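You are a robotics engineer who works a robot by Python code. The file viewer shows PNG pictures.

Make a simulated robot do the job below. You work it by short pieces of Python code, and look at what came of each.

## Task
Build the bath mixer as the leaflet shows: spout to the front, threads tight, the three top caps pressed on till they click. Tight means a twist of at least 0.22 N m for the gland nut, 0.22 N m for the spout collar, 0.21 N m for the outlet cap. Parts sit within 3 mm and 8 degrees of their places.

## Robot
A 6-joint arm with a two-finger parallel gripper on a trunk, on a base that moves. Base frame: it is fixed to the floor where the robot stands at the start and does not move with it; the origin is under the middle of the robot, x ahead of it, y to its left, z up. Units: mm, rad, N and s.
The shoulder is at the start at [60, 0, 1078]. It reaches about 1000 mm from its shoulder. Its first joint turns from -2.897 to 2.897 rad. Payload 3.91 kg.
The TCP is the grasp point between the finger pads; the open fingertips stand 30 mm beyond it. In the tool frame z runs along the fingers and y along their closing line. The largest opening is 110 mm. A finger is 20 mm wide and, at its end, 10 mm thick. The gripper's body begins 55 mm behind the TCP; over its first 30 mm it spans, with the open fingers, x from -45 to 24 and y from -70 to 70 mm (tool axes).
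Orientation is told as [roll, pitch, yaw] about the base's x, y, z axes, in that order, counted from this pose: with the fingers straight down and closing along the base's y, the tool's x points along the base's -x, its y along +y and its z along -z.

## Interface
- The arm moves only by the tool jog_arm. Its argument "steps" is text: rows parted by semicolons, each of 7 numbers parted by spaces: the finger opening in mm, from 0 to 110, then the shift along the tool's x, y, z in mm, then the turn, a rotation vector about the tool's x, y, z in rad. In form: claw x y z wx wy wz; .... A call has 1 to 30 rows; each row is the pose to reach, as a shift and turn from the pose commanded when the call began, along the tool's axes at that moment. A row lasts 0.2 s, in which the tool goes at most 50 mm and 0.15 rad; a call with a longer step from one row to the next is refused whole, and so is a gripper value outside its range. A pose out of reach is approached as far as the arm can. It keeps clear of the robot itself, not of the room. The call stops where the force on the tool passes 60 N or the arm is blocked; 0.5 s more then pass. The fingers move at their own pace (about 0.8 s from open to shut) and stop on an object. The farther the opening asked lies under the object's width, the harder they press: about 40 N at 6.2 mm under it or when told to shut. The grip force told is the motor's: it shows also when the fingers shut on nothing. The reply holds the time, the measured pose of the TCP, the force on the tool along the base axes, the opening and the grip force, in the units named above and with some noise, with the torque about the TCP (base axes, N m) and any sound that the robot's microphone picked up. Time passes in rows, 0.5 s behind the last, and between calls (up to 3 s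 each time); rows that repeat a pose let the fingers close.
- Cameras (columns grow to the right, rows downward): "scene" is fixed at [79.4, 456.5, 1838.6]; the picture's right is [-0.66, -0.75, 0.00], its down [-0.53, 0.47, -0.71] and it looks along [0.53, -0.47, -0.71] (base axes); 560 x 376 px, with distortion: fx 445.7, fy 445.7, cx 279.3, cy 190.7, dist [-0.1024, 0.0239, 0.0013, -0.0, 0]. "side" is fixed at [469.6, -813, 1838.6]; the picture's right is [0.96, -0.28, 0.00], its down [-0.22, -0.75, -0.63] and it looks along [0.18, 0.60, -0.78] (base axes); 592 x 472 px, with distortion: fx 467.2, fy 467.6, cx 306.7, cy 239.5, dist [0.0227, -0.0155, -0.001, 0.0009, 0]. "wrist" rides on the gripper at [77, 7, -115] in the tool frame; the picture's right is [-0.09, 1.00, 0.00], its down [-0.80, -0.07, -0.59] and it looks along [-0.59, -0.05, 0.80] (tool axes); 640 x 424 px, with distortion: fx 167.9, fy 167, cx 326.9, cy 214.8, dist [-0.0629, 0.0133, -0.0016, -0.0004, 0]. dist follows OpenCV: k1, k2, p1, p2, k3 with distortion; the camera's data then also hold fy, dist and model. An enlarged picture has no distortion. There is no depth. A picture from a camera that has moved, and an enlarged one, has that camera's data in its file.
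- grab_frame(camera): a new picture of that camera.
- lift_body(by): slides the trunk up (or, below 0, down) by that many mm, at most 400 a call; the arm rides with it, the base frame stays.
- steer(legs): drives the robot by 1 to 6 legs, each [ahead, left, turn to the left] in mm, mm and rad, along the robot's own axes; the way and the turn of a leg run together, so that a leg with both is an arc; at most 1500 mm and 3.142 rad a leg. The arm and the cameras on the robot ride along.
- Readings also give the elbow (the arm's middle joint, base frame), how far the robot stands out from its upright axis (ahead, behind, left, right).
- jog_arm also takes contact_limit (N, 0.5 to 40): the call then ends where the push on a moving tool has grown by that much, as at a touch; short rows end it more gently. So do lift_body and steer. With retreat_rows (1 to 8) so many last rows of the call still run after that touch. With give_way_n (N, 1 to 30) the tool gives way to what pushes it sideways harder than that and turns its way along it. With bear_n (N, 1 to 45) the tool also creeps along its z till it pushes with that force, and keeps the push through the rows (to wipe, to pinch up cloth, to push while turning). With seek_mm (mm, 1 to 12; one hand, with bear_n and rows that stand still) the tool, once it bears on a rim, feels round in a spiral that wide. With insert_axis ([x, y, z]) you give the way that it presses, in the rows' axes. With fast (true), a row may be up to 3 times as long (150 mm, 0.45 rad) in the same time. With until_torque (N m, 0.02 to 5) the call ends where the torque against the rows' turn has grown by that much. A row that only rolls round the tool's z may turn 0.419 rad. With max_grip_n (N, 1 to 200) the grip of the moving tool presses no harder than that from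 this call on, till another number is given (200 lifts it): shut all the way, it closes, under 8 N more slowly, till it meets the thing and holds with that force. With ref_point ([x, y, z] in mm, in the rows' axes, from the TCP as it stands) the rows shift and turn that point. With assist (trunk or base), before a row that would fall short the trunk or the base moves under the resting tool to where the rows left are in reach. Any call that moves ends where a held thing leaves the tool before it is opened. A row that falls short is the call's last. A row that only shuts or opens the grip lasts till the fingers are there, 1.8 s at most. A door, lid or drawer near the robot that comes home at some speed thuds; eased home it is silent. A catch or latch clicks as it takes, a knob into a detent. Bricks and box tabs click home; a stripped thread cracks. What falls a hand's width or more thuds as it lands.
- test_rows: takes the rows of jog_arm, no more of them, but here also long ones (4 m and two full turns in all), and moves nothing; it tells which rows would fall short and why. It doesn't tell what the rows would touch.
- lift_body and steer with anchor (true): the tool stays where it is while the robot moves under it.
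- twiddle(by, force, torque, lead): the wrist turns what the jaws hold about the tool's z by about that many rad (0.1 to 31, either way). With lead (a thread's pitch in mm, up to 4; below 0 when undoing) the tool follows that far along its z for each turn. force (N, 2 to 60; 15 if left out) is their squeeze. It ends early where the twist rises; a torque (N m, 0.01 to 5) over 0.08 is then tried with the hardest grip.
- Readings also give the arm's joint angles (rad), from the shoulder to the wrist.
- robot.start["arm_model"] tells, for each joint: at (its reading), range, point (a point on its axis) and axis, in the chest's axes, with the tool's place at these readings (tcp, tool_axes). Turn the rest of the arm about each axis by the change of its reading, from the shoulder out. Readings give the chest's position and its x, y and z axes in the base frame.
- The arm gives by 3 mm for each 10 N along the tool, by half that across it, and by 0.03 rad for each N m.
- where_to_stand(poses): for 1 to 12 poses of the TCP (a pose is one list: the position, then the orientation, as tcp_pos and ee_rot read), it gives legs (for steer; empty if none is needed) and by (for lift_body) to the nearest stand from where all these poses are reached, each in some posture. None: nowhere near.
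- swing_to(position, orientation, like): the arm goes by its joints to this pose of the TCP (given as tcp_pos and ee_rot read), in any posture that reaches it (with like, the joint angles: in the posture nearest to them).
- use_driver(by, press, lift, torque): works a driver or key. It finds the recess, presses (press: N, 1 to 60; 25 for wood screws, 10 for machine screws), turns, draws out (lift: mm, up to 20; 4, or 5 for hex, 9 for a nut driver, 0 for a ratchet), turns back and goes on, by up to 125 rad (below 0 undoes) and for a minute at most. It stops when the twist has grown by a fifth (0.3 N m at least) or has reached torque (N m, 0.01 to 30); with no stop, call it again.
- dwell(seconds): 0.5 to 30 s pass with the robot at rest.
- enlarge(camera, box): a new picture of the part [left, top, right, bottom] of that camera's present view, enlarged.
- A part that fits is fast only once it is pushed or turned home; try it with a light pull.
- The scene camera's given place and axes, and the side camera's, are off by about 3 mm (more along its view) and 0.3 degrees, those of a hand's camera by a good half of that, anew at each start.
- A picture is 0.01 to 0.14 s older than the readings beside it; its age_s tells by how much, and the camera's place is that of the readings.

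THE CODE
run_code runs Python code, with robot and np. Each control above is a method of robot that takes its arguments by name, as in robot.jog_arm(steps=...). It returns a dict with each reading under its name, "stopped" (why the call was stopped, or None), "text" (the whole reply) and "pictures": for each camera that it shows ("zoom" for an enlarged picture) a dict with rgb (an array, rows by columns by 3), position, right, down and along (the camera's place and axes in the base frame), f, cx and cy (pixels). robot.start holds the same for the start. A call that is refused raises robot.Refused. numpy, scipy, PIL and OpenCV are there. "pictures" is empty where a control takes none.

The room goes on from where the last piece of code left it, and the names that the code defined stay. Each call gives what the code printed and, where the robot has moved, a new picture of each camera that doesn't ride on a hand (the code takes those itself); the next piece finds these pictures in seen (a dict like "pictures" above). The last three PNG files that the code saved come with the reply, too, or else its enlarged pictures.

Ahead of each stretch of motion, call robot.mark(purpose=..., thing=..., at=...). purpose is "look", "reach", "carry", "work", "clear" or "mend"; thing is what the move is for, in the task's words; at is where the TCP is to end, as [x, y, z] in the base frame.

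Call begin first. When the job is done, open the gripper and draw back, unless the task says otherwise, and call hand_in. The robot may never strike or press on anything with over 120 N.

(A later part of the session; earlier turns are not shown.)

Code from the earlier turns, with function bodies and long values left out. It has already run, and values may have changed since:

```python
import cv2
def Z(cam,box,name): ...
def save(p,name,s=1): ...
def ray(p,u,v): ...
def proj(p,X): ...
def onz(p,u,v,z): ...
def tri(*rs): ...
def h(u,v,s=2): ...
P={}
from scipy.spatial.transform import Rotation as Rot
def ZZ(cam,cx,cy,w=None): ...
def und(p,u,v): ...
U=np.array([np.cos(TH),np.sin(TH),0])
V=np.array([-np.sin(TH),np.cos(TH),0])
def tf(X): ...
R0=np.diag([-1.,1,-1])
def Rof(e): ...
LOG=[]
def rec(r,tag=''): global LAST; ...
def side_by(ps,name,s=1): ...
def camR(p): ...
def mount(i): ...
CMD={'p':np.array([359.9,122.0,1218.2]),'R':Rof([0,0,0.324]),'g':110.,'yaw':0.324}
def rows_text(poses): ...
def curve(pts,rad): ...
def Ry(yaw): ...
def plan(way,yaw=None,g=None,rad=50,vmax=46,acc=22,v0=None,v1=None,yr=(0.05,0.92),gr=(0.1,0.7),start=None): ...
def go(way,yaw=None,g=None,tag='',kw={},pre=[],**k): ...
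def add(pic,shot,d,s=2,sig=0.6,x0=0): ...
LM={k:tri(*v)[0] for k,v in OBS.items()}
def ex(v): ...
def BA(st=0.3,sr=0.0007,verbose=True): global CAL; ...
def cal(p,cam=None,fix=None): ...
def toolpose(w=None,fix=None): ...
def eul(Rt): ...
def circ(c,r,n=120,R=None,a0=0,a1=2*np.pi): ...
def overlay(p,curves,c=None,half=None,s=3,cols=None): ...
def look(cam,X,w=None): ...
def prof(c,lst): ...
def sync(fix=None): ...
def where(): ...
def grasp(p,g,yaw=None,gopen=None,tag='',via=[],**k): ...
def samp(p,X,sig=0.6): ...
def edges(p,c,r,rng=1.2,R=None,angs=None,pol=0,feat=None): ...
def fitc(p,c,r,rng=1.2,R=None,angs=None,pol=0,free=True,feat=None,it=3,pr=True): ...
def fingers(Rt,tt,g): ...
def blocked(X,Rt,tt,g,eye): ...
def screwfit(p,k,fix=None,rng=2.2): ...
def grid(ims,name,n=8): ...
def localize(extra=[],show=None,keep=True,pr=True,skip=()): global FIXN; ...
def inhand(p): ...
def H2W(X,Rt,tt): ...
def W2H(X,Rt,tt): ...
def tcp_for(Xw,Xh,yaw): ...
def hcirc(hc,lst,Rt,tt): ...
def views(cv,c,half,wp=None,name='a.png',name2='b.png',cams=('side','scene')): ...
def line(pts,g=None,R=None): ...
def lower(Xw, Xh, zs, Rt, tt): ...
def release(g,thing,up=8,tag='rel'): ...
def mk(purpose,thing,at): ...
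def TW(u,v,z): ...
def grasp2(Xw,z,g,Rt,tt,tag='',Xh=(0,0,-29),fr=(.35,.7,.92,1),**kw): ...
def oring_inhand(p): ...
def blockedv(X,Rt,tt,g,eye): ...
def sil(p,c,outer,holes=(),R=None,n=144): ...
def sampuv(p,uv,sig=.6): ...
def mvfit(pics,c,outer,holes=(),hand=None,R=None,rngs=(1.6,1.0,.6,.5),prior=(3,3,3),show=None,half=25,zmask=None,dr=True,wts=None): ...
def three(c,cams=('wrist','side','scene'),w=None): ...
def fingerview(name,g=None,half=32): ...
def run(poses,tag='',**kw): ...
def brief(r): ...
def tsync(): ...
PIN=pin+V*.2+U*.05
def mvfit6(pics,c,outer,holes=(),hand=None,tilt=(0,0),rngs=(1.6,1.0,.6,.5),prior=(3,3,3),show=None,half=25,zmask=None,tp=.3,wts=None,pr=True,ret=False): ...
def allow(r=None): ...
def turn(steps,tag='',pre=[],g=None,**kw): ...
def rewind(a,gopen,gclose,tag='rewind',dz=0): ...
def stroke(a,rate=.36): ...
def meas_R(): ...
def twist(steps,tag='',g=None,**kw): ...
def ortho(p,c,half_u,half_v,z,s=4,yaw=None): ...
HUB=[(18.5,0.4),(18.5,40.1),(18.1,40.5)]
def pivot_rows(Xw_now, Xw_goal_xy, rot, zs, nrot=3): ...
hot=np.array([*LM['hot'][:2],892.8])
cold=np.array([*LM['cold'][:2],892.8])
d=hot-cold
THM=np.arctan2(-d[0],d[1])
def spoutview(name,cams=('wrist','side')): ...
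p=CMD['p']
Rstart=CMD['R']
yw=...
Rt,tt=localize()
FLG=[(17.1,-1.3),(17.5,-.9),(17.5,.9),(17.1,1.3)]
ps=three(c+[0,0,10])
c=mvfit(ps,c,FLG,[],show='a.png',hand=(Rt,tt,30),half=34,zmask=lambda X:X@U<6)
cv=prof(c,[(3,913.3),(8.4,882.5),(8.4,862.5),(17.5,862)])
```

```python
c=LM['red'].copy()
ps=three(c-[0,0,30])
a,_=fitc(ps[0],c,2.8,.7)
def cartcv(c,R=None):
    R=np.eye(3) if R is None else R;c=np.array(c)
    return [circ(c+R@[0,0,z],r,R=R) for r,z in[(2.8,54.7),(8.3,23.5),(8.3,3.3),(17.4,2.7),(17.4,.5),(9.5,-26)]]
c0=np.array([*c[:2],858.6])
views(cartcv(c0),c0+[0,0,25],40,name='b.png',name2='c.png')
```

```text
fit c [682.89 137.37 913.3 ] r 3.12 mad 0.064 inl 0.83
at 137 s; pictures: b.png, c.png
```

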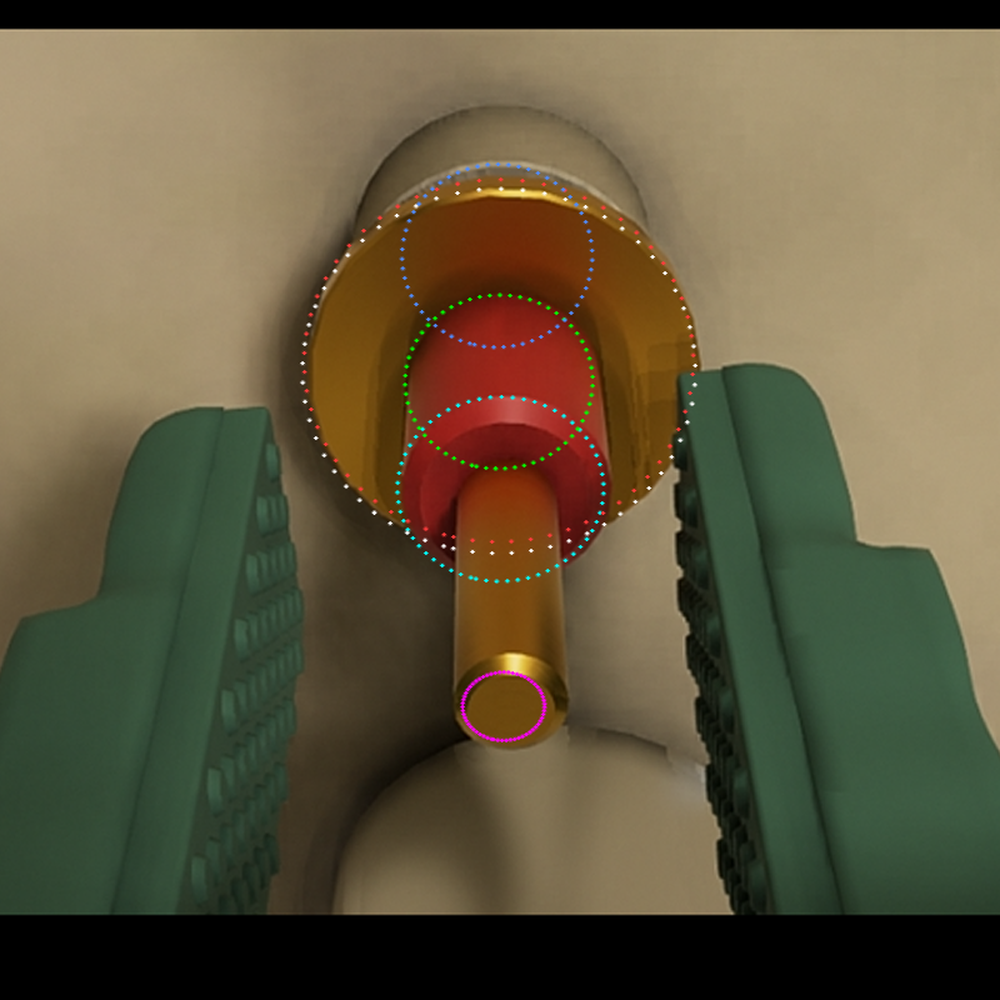

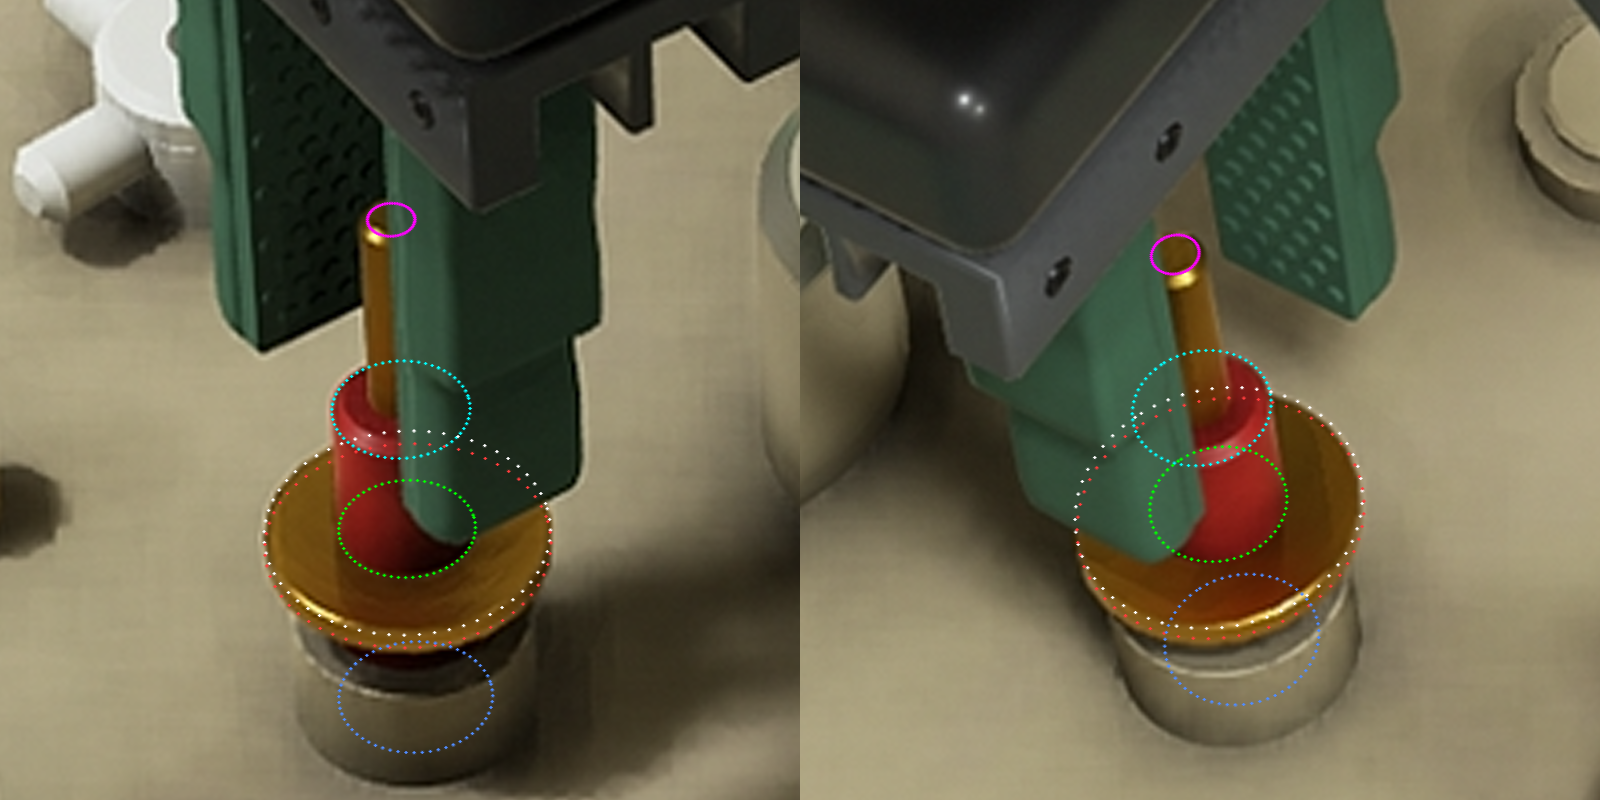

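```python
tsync();cT=np.array([682.45,137.05,858.1])
r=grasp2(cT,895.5,12,Rt,tt,'grasp_red',fr=(.25,.55,.8,.95,1))
Rt,tt=localize()
hc=W2H([*tt[:2],858.1],Rt,tt)*[0,0,1];print(hc)
assert 14<r['grip_width']<18.5 and r['finger_force']>10
P['red0']=ZZ('wrist',327,200,107)
tsync()
tgt=tcp_for([hot[0],hot[1],893+26.4+5],hc,0.33)
mk('carry','red cartridge',[tgt[0],tgt[1],930.5])
p=CMD['p']
r=go([[p[0],p[1],980],[tgt[0],tgt[1],980],tgt],yaw=0.33,rad=[60,16],v0=8,v1=7,tag='red_hot')
Rt,tt=localize()
c0=H2W(hc,Rt,tt)
cv=cartcv(c0,Rt@R0)+prof(hot,[(10.2,891.7)])
views(cv,c0+[0,0,8],50,name='a.png',name2='b.png')
side_by([P['red0'],ZZ('wrist',327,200,107)],'c.png',1.25)
```

```text
xy corr [0.57 1.91]
t 138.9 | tcp_pos [682.2, 135.6, 894.9] | ee_rot [0.002, -0.004, 0.331] | wrist_force [0.1, -0.8, 0.0] | moment [-0.01, 0.0, 0.01] | grip_width 15.5 | finger_force 24.3 | J -0.709 0.703
  rej R2 [4.28 0.55 0.28]
loc ['L1', 'L4', 'scrHF', 'scrCB'] res [ 0.   0.2 -0.5 -0.2  1.   0.1 -0.1 -0.1] fix [ 0.3   0.91 -0.07  1.5   0.04  1.01]
true TCP [681.57 136.62 895.16] eul [ -0.4  -4.  330.2] err vs cmd [-0.9  -0.52 -0.34]
[ -0.     0.   -37.06]
rows 13
t 141.8 | tcp_pos [789.0, -71.4, 961.1] | ee_rot [0.002, -0.004, 0.331] | wrist_force [-0.8, 0.3, 0.5] | moment [0.02, 0.01, 0.04] | grip_width 15.5 | finger_force 24.2 | J -0.307 0.302
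  rej L2 [5.06 0.52 0.04]
loc ['scrHF', 'scrCF', 'scrCB'] res [-0.1  0.1 -0.1 -0.4  0.4  0.3] fix [-0.56  0.36 -0.18  0.84  0.62  0.77]
true TCP [789.93 -70.18 961.91] eul [  1.7  -4.9 329.9] err vs cmd [ 0.83 -0.22  0.45]
at 142 s; pictures: scene, side, a.png, b.png, c.png
```

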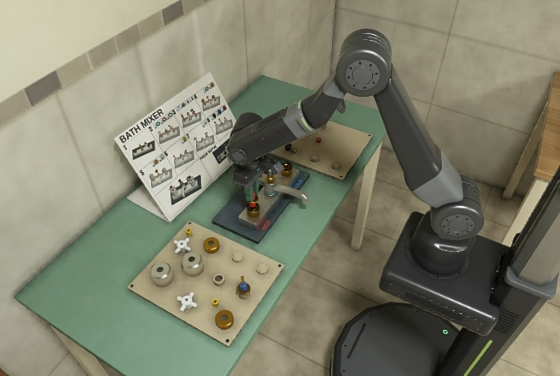

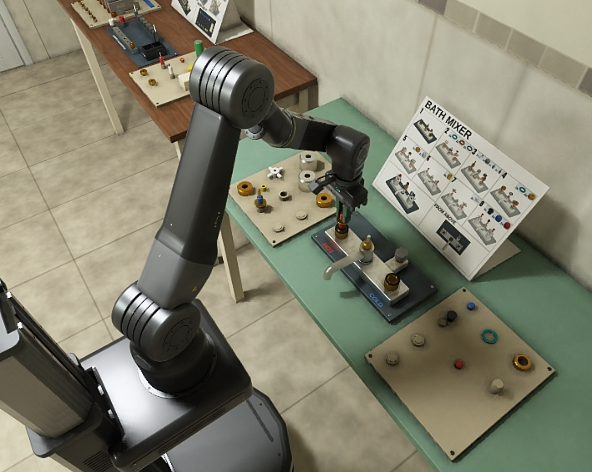

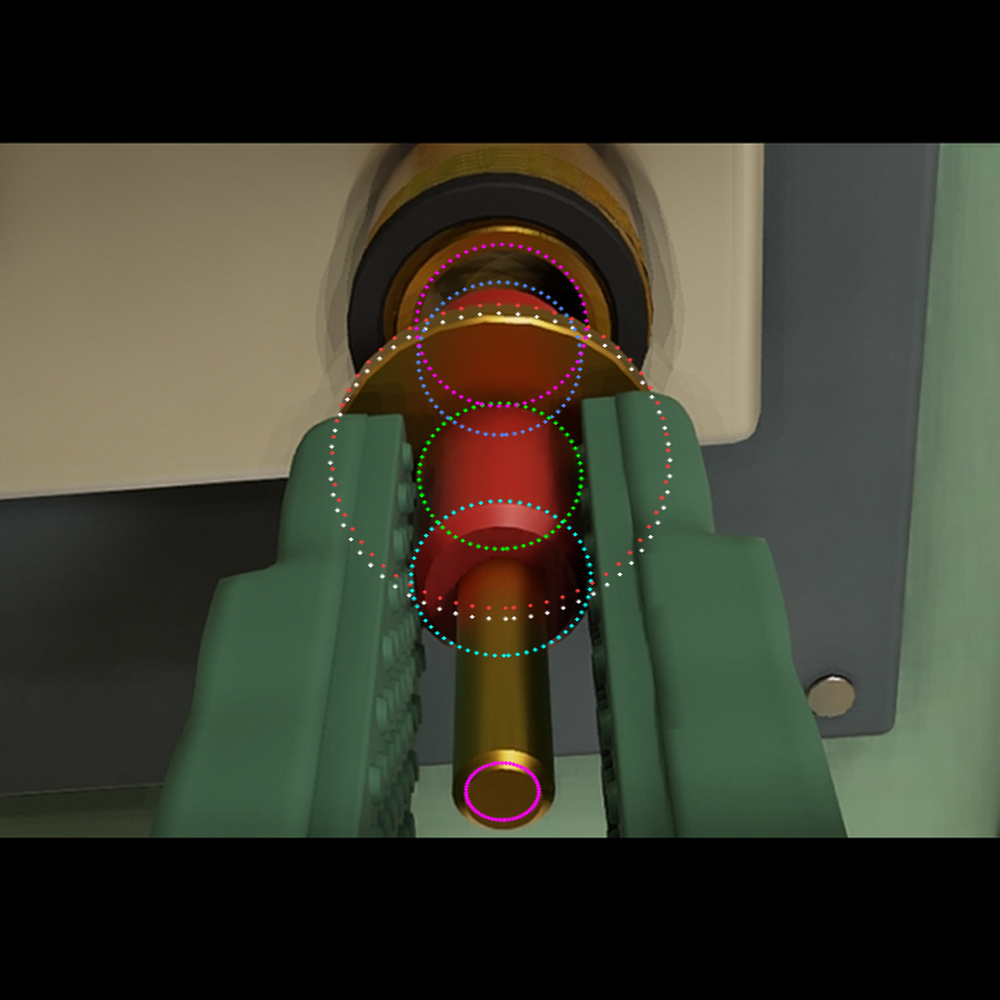

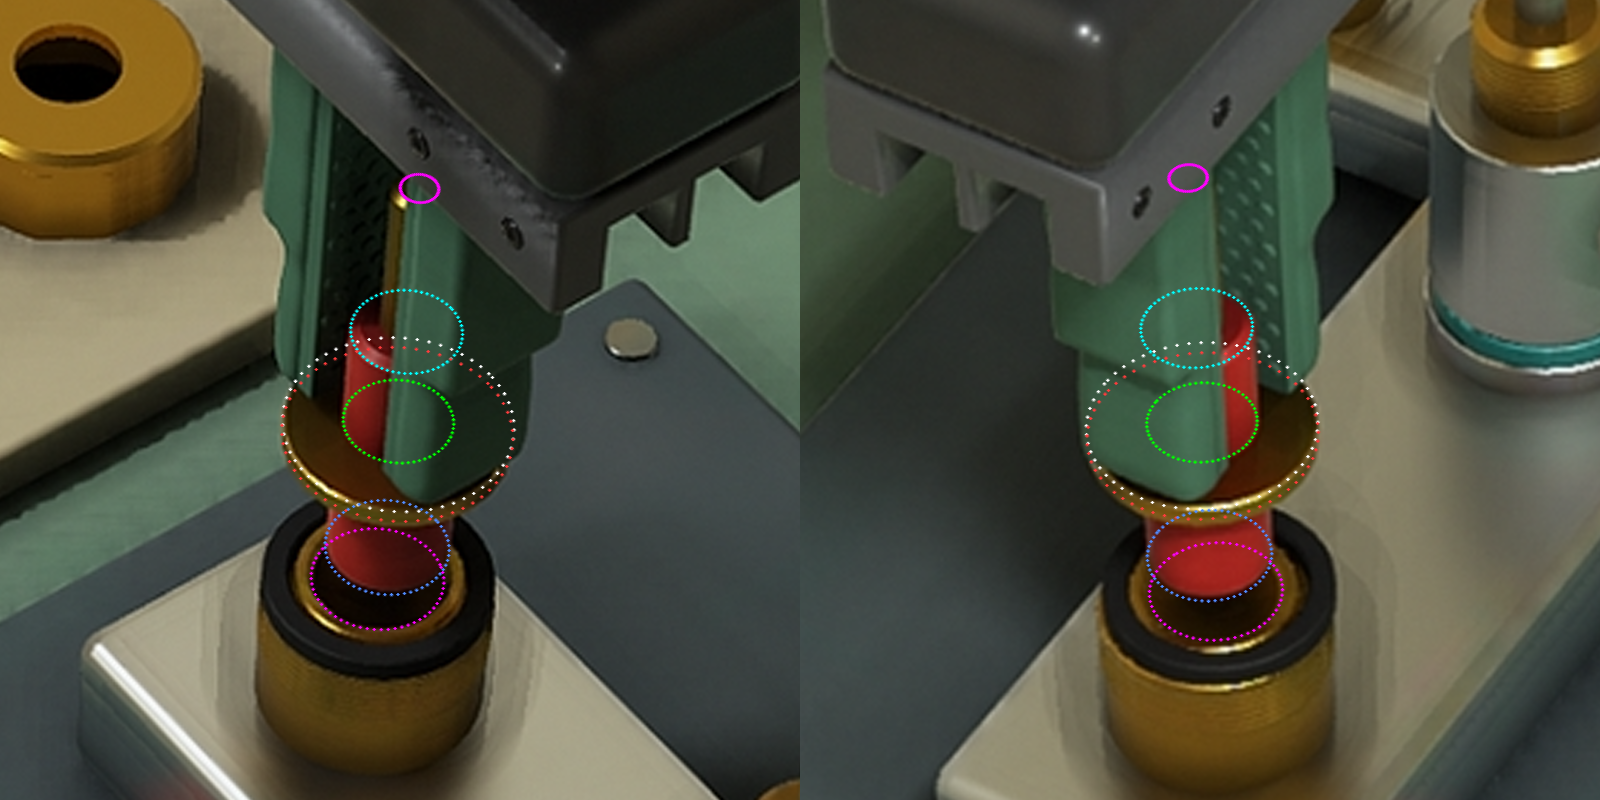

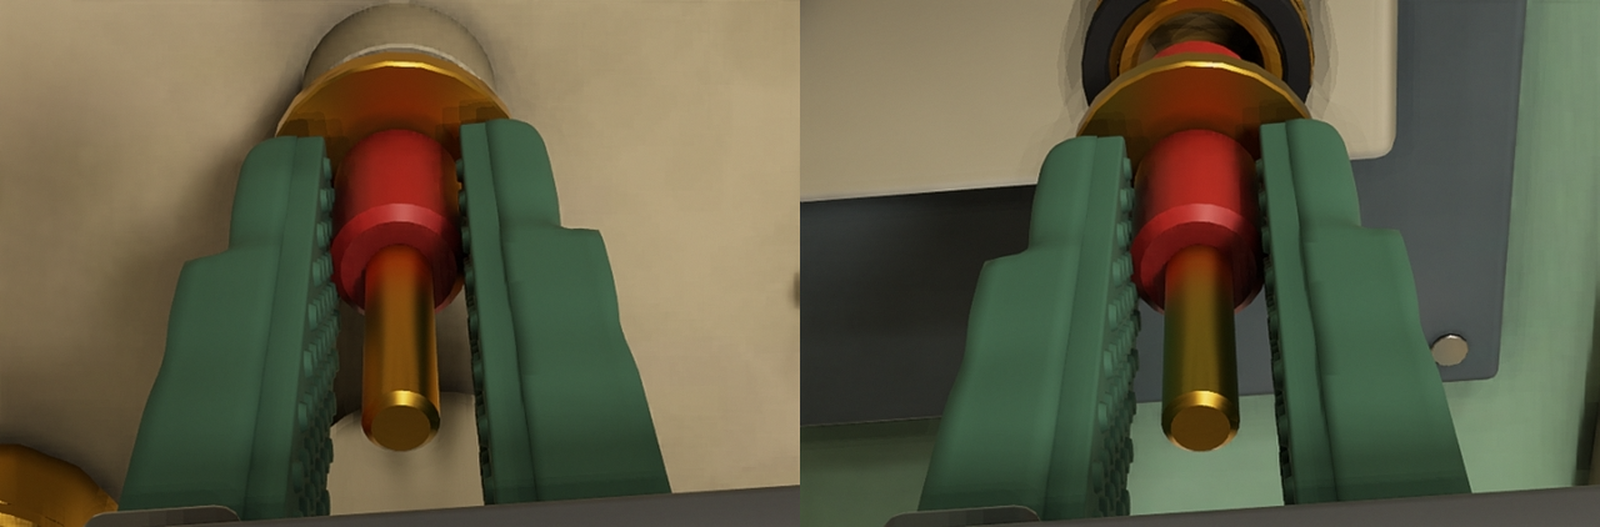

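```python
tsync();hot=hot+U*.25+V*.1;cold=cold+U*.2
hcb=np.array([.2,0,-63])
r=run(lower(hot,hcb,[961,959,956.5,953.5,950,945.5,941,936.5,933,931,929.5],Rt,tt),'red_set',contact_limit=6)
Rt,tt=localize()
c0=H2W(hc+[.2,0,0],Rt,tt);print(c0)
cv=cartcv(c0,Rt@R0)[:5]
views(cv,c0+[0,0,8],40,name='a.png',name2='b.png')
```

```text
xy corr [-1.07  0.13]
t 144.2 | tcp_pos [789.6, -67.8, 931.4] | ee_rot [0.002, -0.004, 0.331] | wrist_force [0.5, 0.3, 4.9] | moment [-0.04, 0.06, -0.01] | grip_width 15.5 | finger_force 23.8 | J -0.311 0.304
  rej L2 [4.46 0.49 0.04]
loc ['scrHF', 'scrCF', 'scrCB', 'R3'] res [ 0.1  0.1  0.1 -0.   0.2  0.  -0.2 -0. ] fix [-0.05  1.57 -0.1  -0.86 -0.84  1.49]
true TCP [789.07 -68.87 931.89] eul [  0.8  -4.8 329.9] err vs cmd [0.21 1.17 2.39]
[789.41 -68.72 894.83]
at 144 s; pictures: scene, side, a.png, b.png
```

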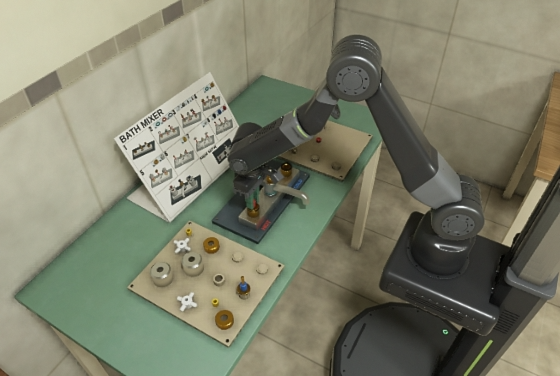

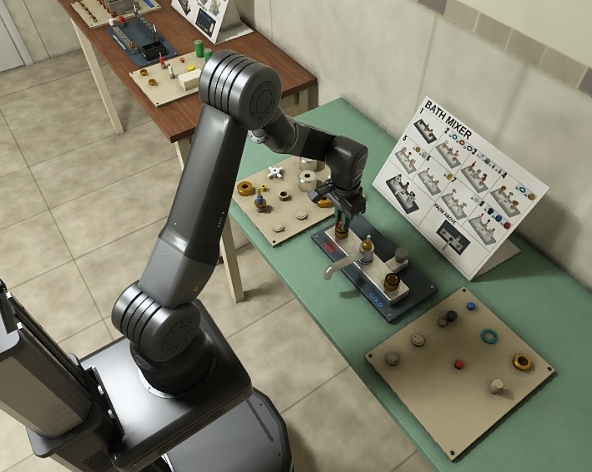

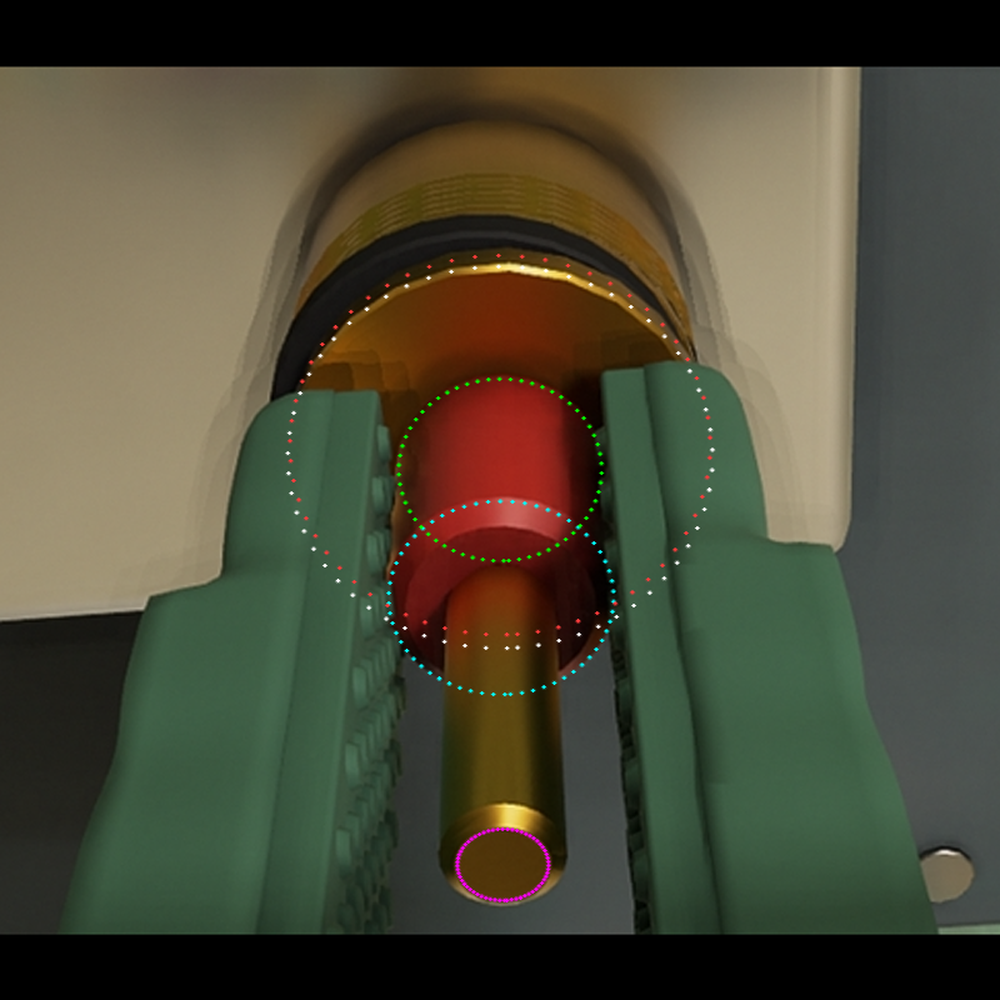

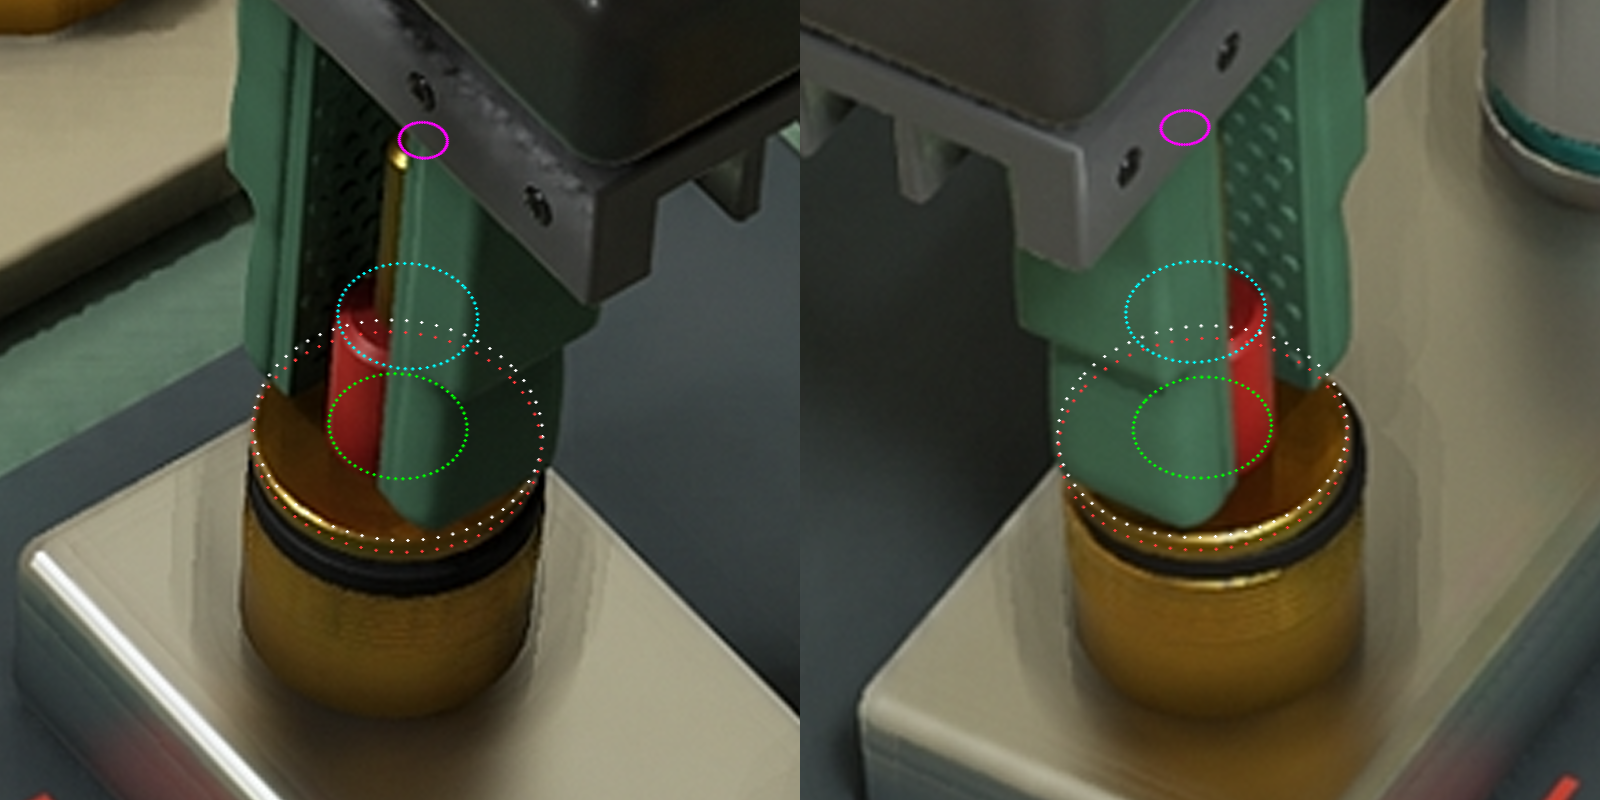

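```python
p=CMD['p']+[0,0,2.2]-V*.6
mk('clear','red cartridge',p+[0,0,8])
r=run(line([p,p])+line([p,p+[0,0,3],p+[0,0,8]],g=30),'red_rel')
Rt,tt=localize();tsync()
q=cal(look('wrist',hot+[0,0,50]),fix=FIXN);fitc(q,[hot[0],hot[1],949.2],3.1,1.2)
c=np.array([*LM['blue'][:2],858.1])+V*.3
mk('reach','blue cartridge',[c[0],c[1],895.5])
p=CMD['p']
r=go([p+[0,0,52],[c[0],c[1],975],[c[0],c[1],916]],rad=[14,25],v1=8,tag='hov_blue')
Rt,tt=localize()
ps=three(c+[0,0,25]);a,_=fitc(ps[0],[c[0],c[1],913.3],3.1,1.2)
views(cartcv(c+[0,0,.5]),c+[0,0,25],40,name='b.png',name2='c.png')
side_by([overlay(look(k,hot+[0,0,20]),cartcv([hot[0],hot[1],894.5])[:5],hot+[0,0,20],40) for k in('side','scene')],'a.png')
```

```text
t 146.2 | tcp_pos [789.1, -69.5, 938.6] | ee_rot [0.001, -0.001, 0.332] | wrist_force [-0.1, -0.1, -0.5] | moment [-0.03, 0.01, 0.03] | grip_width 29.9 | finger_force 0.1 | J -0.309 0.302
  rej L2 [4.8  0.43 0.04]
loc ['scrHF', 'scrCF', 'scrCB'] res [-0.1  0.2 -0.2 -0.4  0.6  0.2] fix [-0.07  0.19 -0.15  0.68  0.02  0.94]
true TCP [788.82 -69.86 939.72] eul [  1.7  -2.1 330. ] err vs cmd [-0.23  0.76  0.02]
  fit c [789.3  -69.13 949.2 ] r 3.95 mad 0.036 inl 0.82
rows 12
t 148.8 | tcp_pos [605.9, 110.7, 917.2] | ee_rot [-0.001, -0.001, 0.332] | wrist_force [0.2, 0.1, -1.1] | moment [-0.01, 0.02, 0.04] | grip_width 29.9 | finger_force 0.0 | J -0.806 0.801
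  rej scrCF [4.88 0.58 0.1 ]
  rej scrCB [4.22 0.48 0.13]
loc ['L1', 'L4'] res [-0.   0.1  0.1 -0.1] fix [ 0.38  0.19 -0.3  -0.4  -0.31  1.16]
true TCP [606.5  111.35 916.3 ] eul [ -0.5  -3.5 329.9] err vs cmd [-0.25 -0.39  0.3 ]
  fit c [607.15 111.6  913.3 ] r 3.15 mad 0.060 inl 0.82
at 149 s; pictures: scene, side, b.png, c.png, a.png
```

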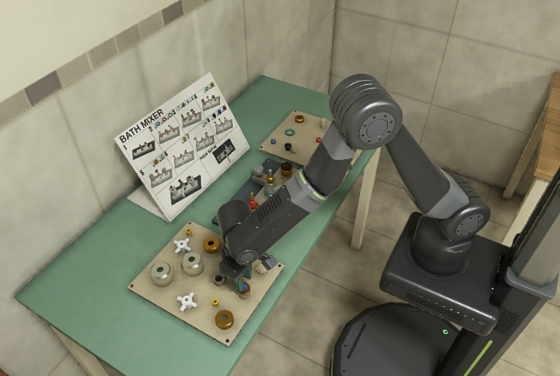

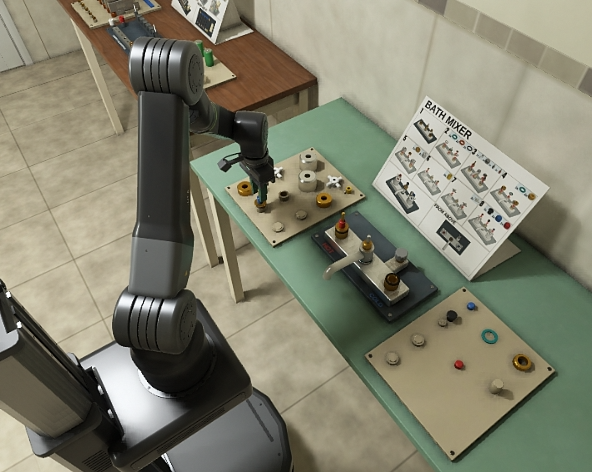

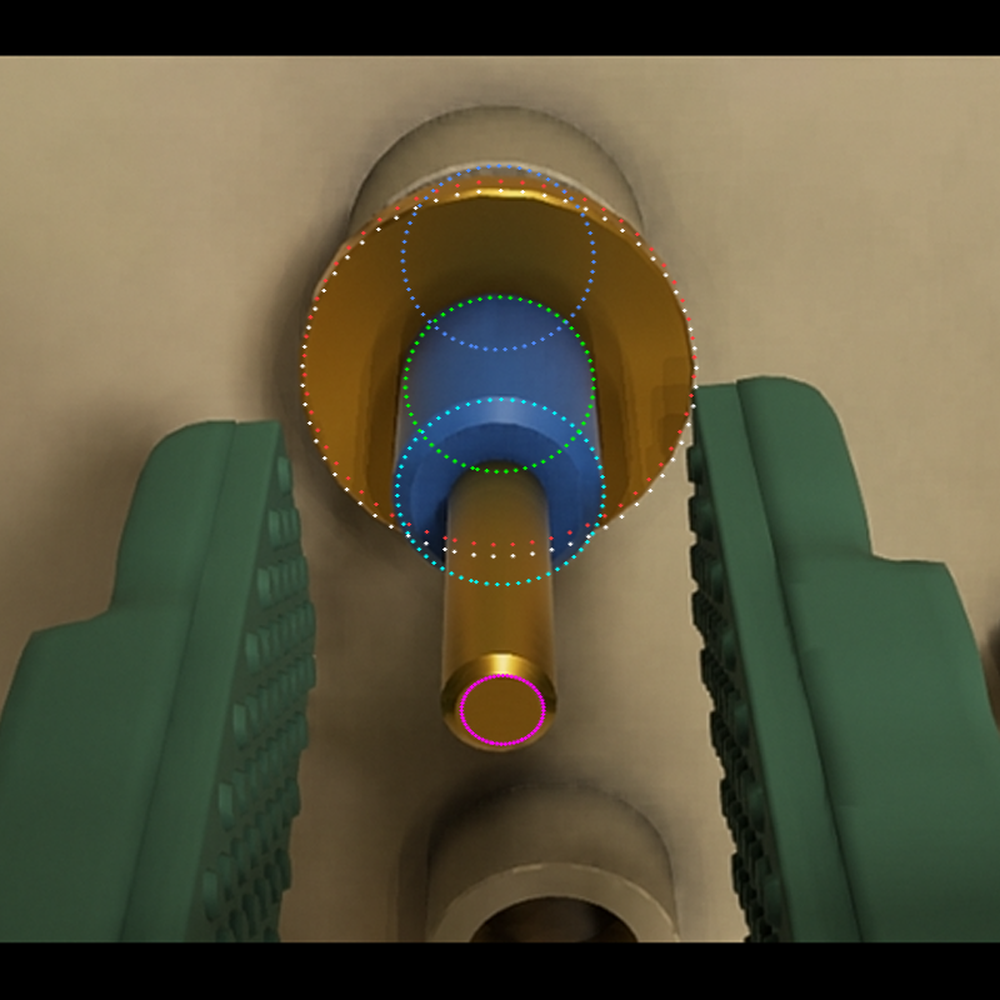

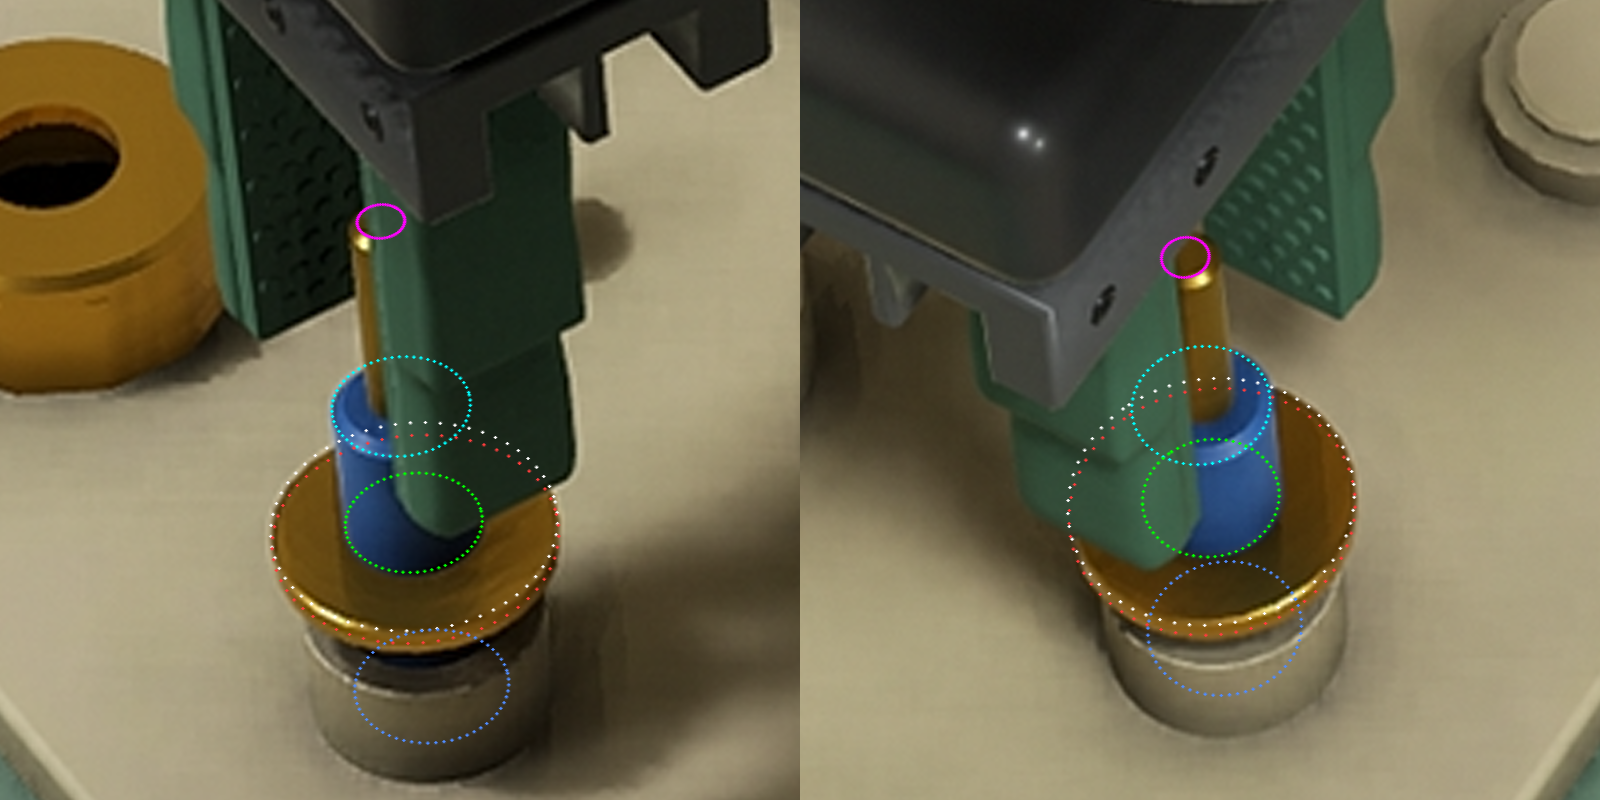

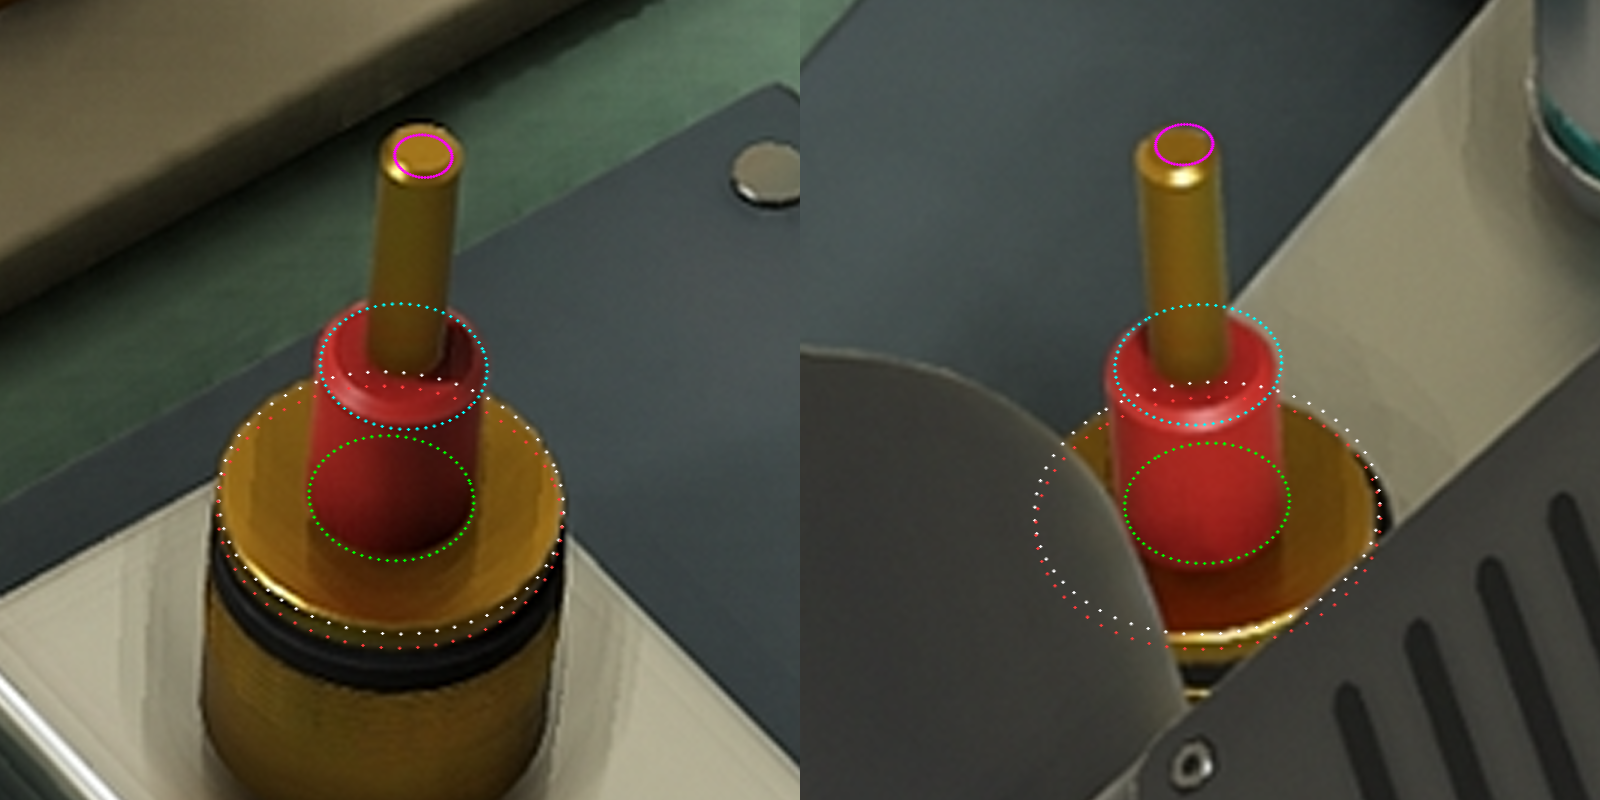

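```python
tsync();cT=np.array([606.85,111.55,858.1])
r=grasp2(cT,895.5,12,Rt,tt,'grasp_blue',fr=(.25,.55,.8,.95,1))
Rt,tt=localize()
hc=W2H([*tt[:2],858.1],Rt,tt)*[0,0,1];print(hc)
assert 14<r['grip_width']<18.5 and r['finger_force']>10
P['blue0']=ZZ('wrist',327,200,107)
tsync()
tgt=tcp_for([cold[0],cold[1],893+26.4+5],hc,0.33)
mk('carry','blue cartridge',[tgt[0],tgt[1],931])
p=CMD['p']
r=go([[p[0],p[1],998],TW(-62,0,998),[tgt[0],tgt[1],998],tgt],yaw=0.33,rad=[75,60,26],v0=8,v1=7,tag='blue_cold')
Rt,tt=localize()
c0=H2W(hc,Rt,tt)
cv=cartcv(c0,Rt@R0)+prof(cold,[(10.2,891.7)])
views(cv,c0+[0,0,8],50,name='a.png',name2='b.png')
q=cal(look('wrist',cold),fix=FIXN);cc,_=fitc(q,[*cold[:2],889.6],17.4,1.2,angs=[(150,250)],free=False)
side_by([P['blue0'],ZZ('wrist',327,200,107)],'c.png',1.25)
```

```text
xy corr [0.25 0.18]
t 150.5 | tcp_pos [606.3, 112.9, 895.8] | ee_rot [-0.001, 0.001, 0.332] | wrist_force [-0.2, -0.6, -0.3] | moment [0.04, 0.01, -0.02] | grip_width 15.7 | finger_force 16.7 | J -0.808 0.801
  rej scrCB [3.93 0.49 0.14]
loc ['L1', 'L4', 'scrCF'] res [-0.1  0.1 -0.1 -0.3  0.1  0.1] fix [-0.46 -0.92 -0.85  1.59  1.2   0.15]
true TCP [606.7  112.15 895.85] eul [ -1.2  -0.8 329.8] err vs cmd [-0.05  0.62  0.35]
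[ -0.     0.   -37.75]
rows 18
t 155.0 | tcp_pos [853.8, -259.4, 961.6] | ee_rot [-0.001, 0.001, 0.332] | wrist_force [0.2, 0.5, -0.1] | moment [0.03, 0.0, 0.04] | grip_width 15.9 | finger_force 23.4 | J 0.072 -0.079
  rej L3 [5.01 0.56 2.04]
loc ['scrCF', 'R1', 'scrHF', 'scrHB', 'R3', 'L2'] res [-0.4  0.6  0.4 -0.5  0.1 -0.3 -0.4  0.1  0.3  0.1 -0.   0.1] fix [-0.6   0.34 -0.17  2.06 -0.47  2.68]
true TCP [ 854.36 -258.61  960.67] eul [ -1.5   1.2 329.6] err vs cmd [ 0.89 -0.02 -1.48]
  fit c [ 853.57 -259.32  889.6 ] r 17.40 mad 0.078 inl 1.00
at 155 s; pictures: scene, side, a.png, b.png, c.png
```

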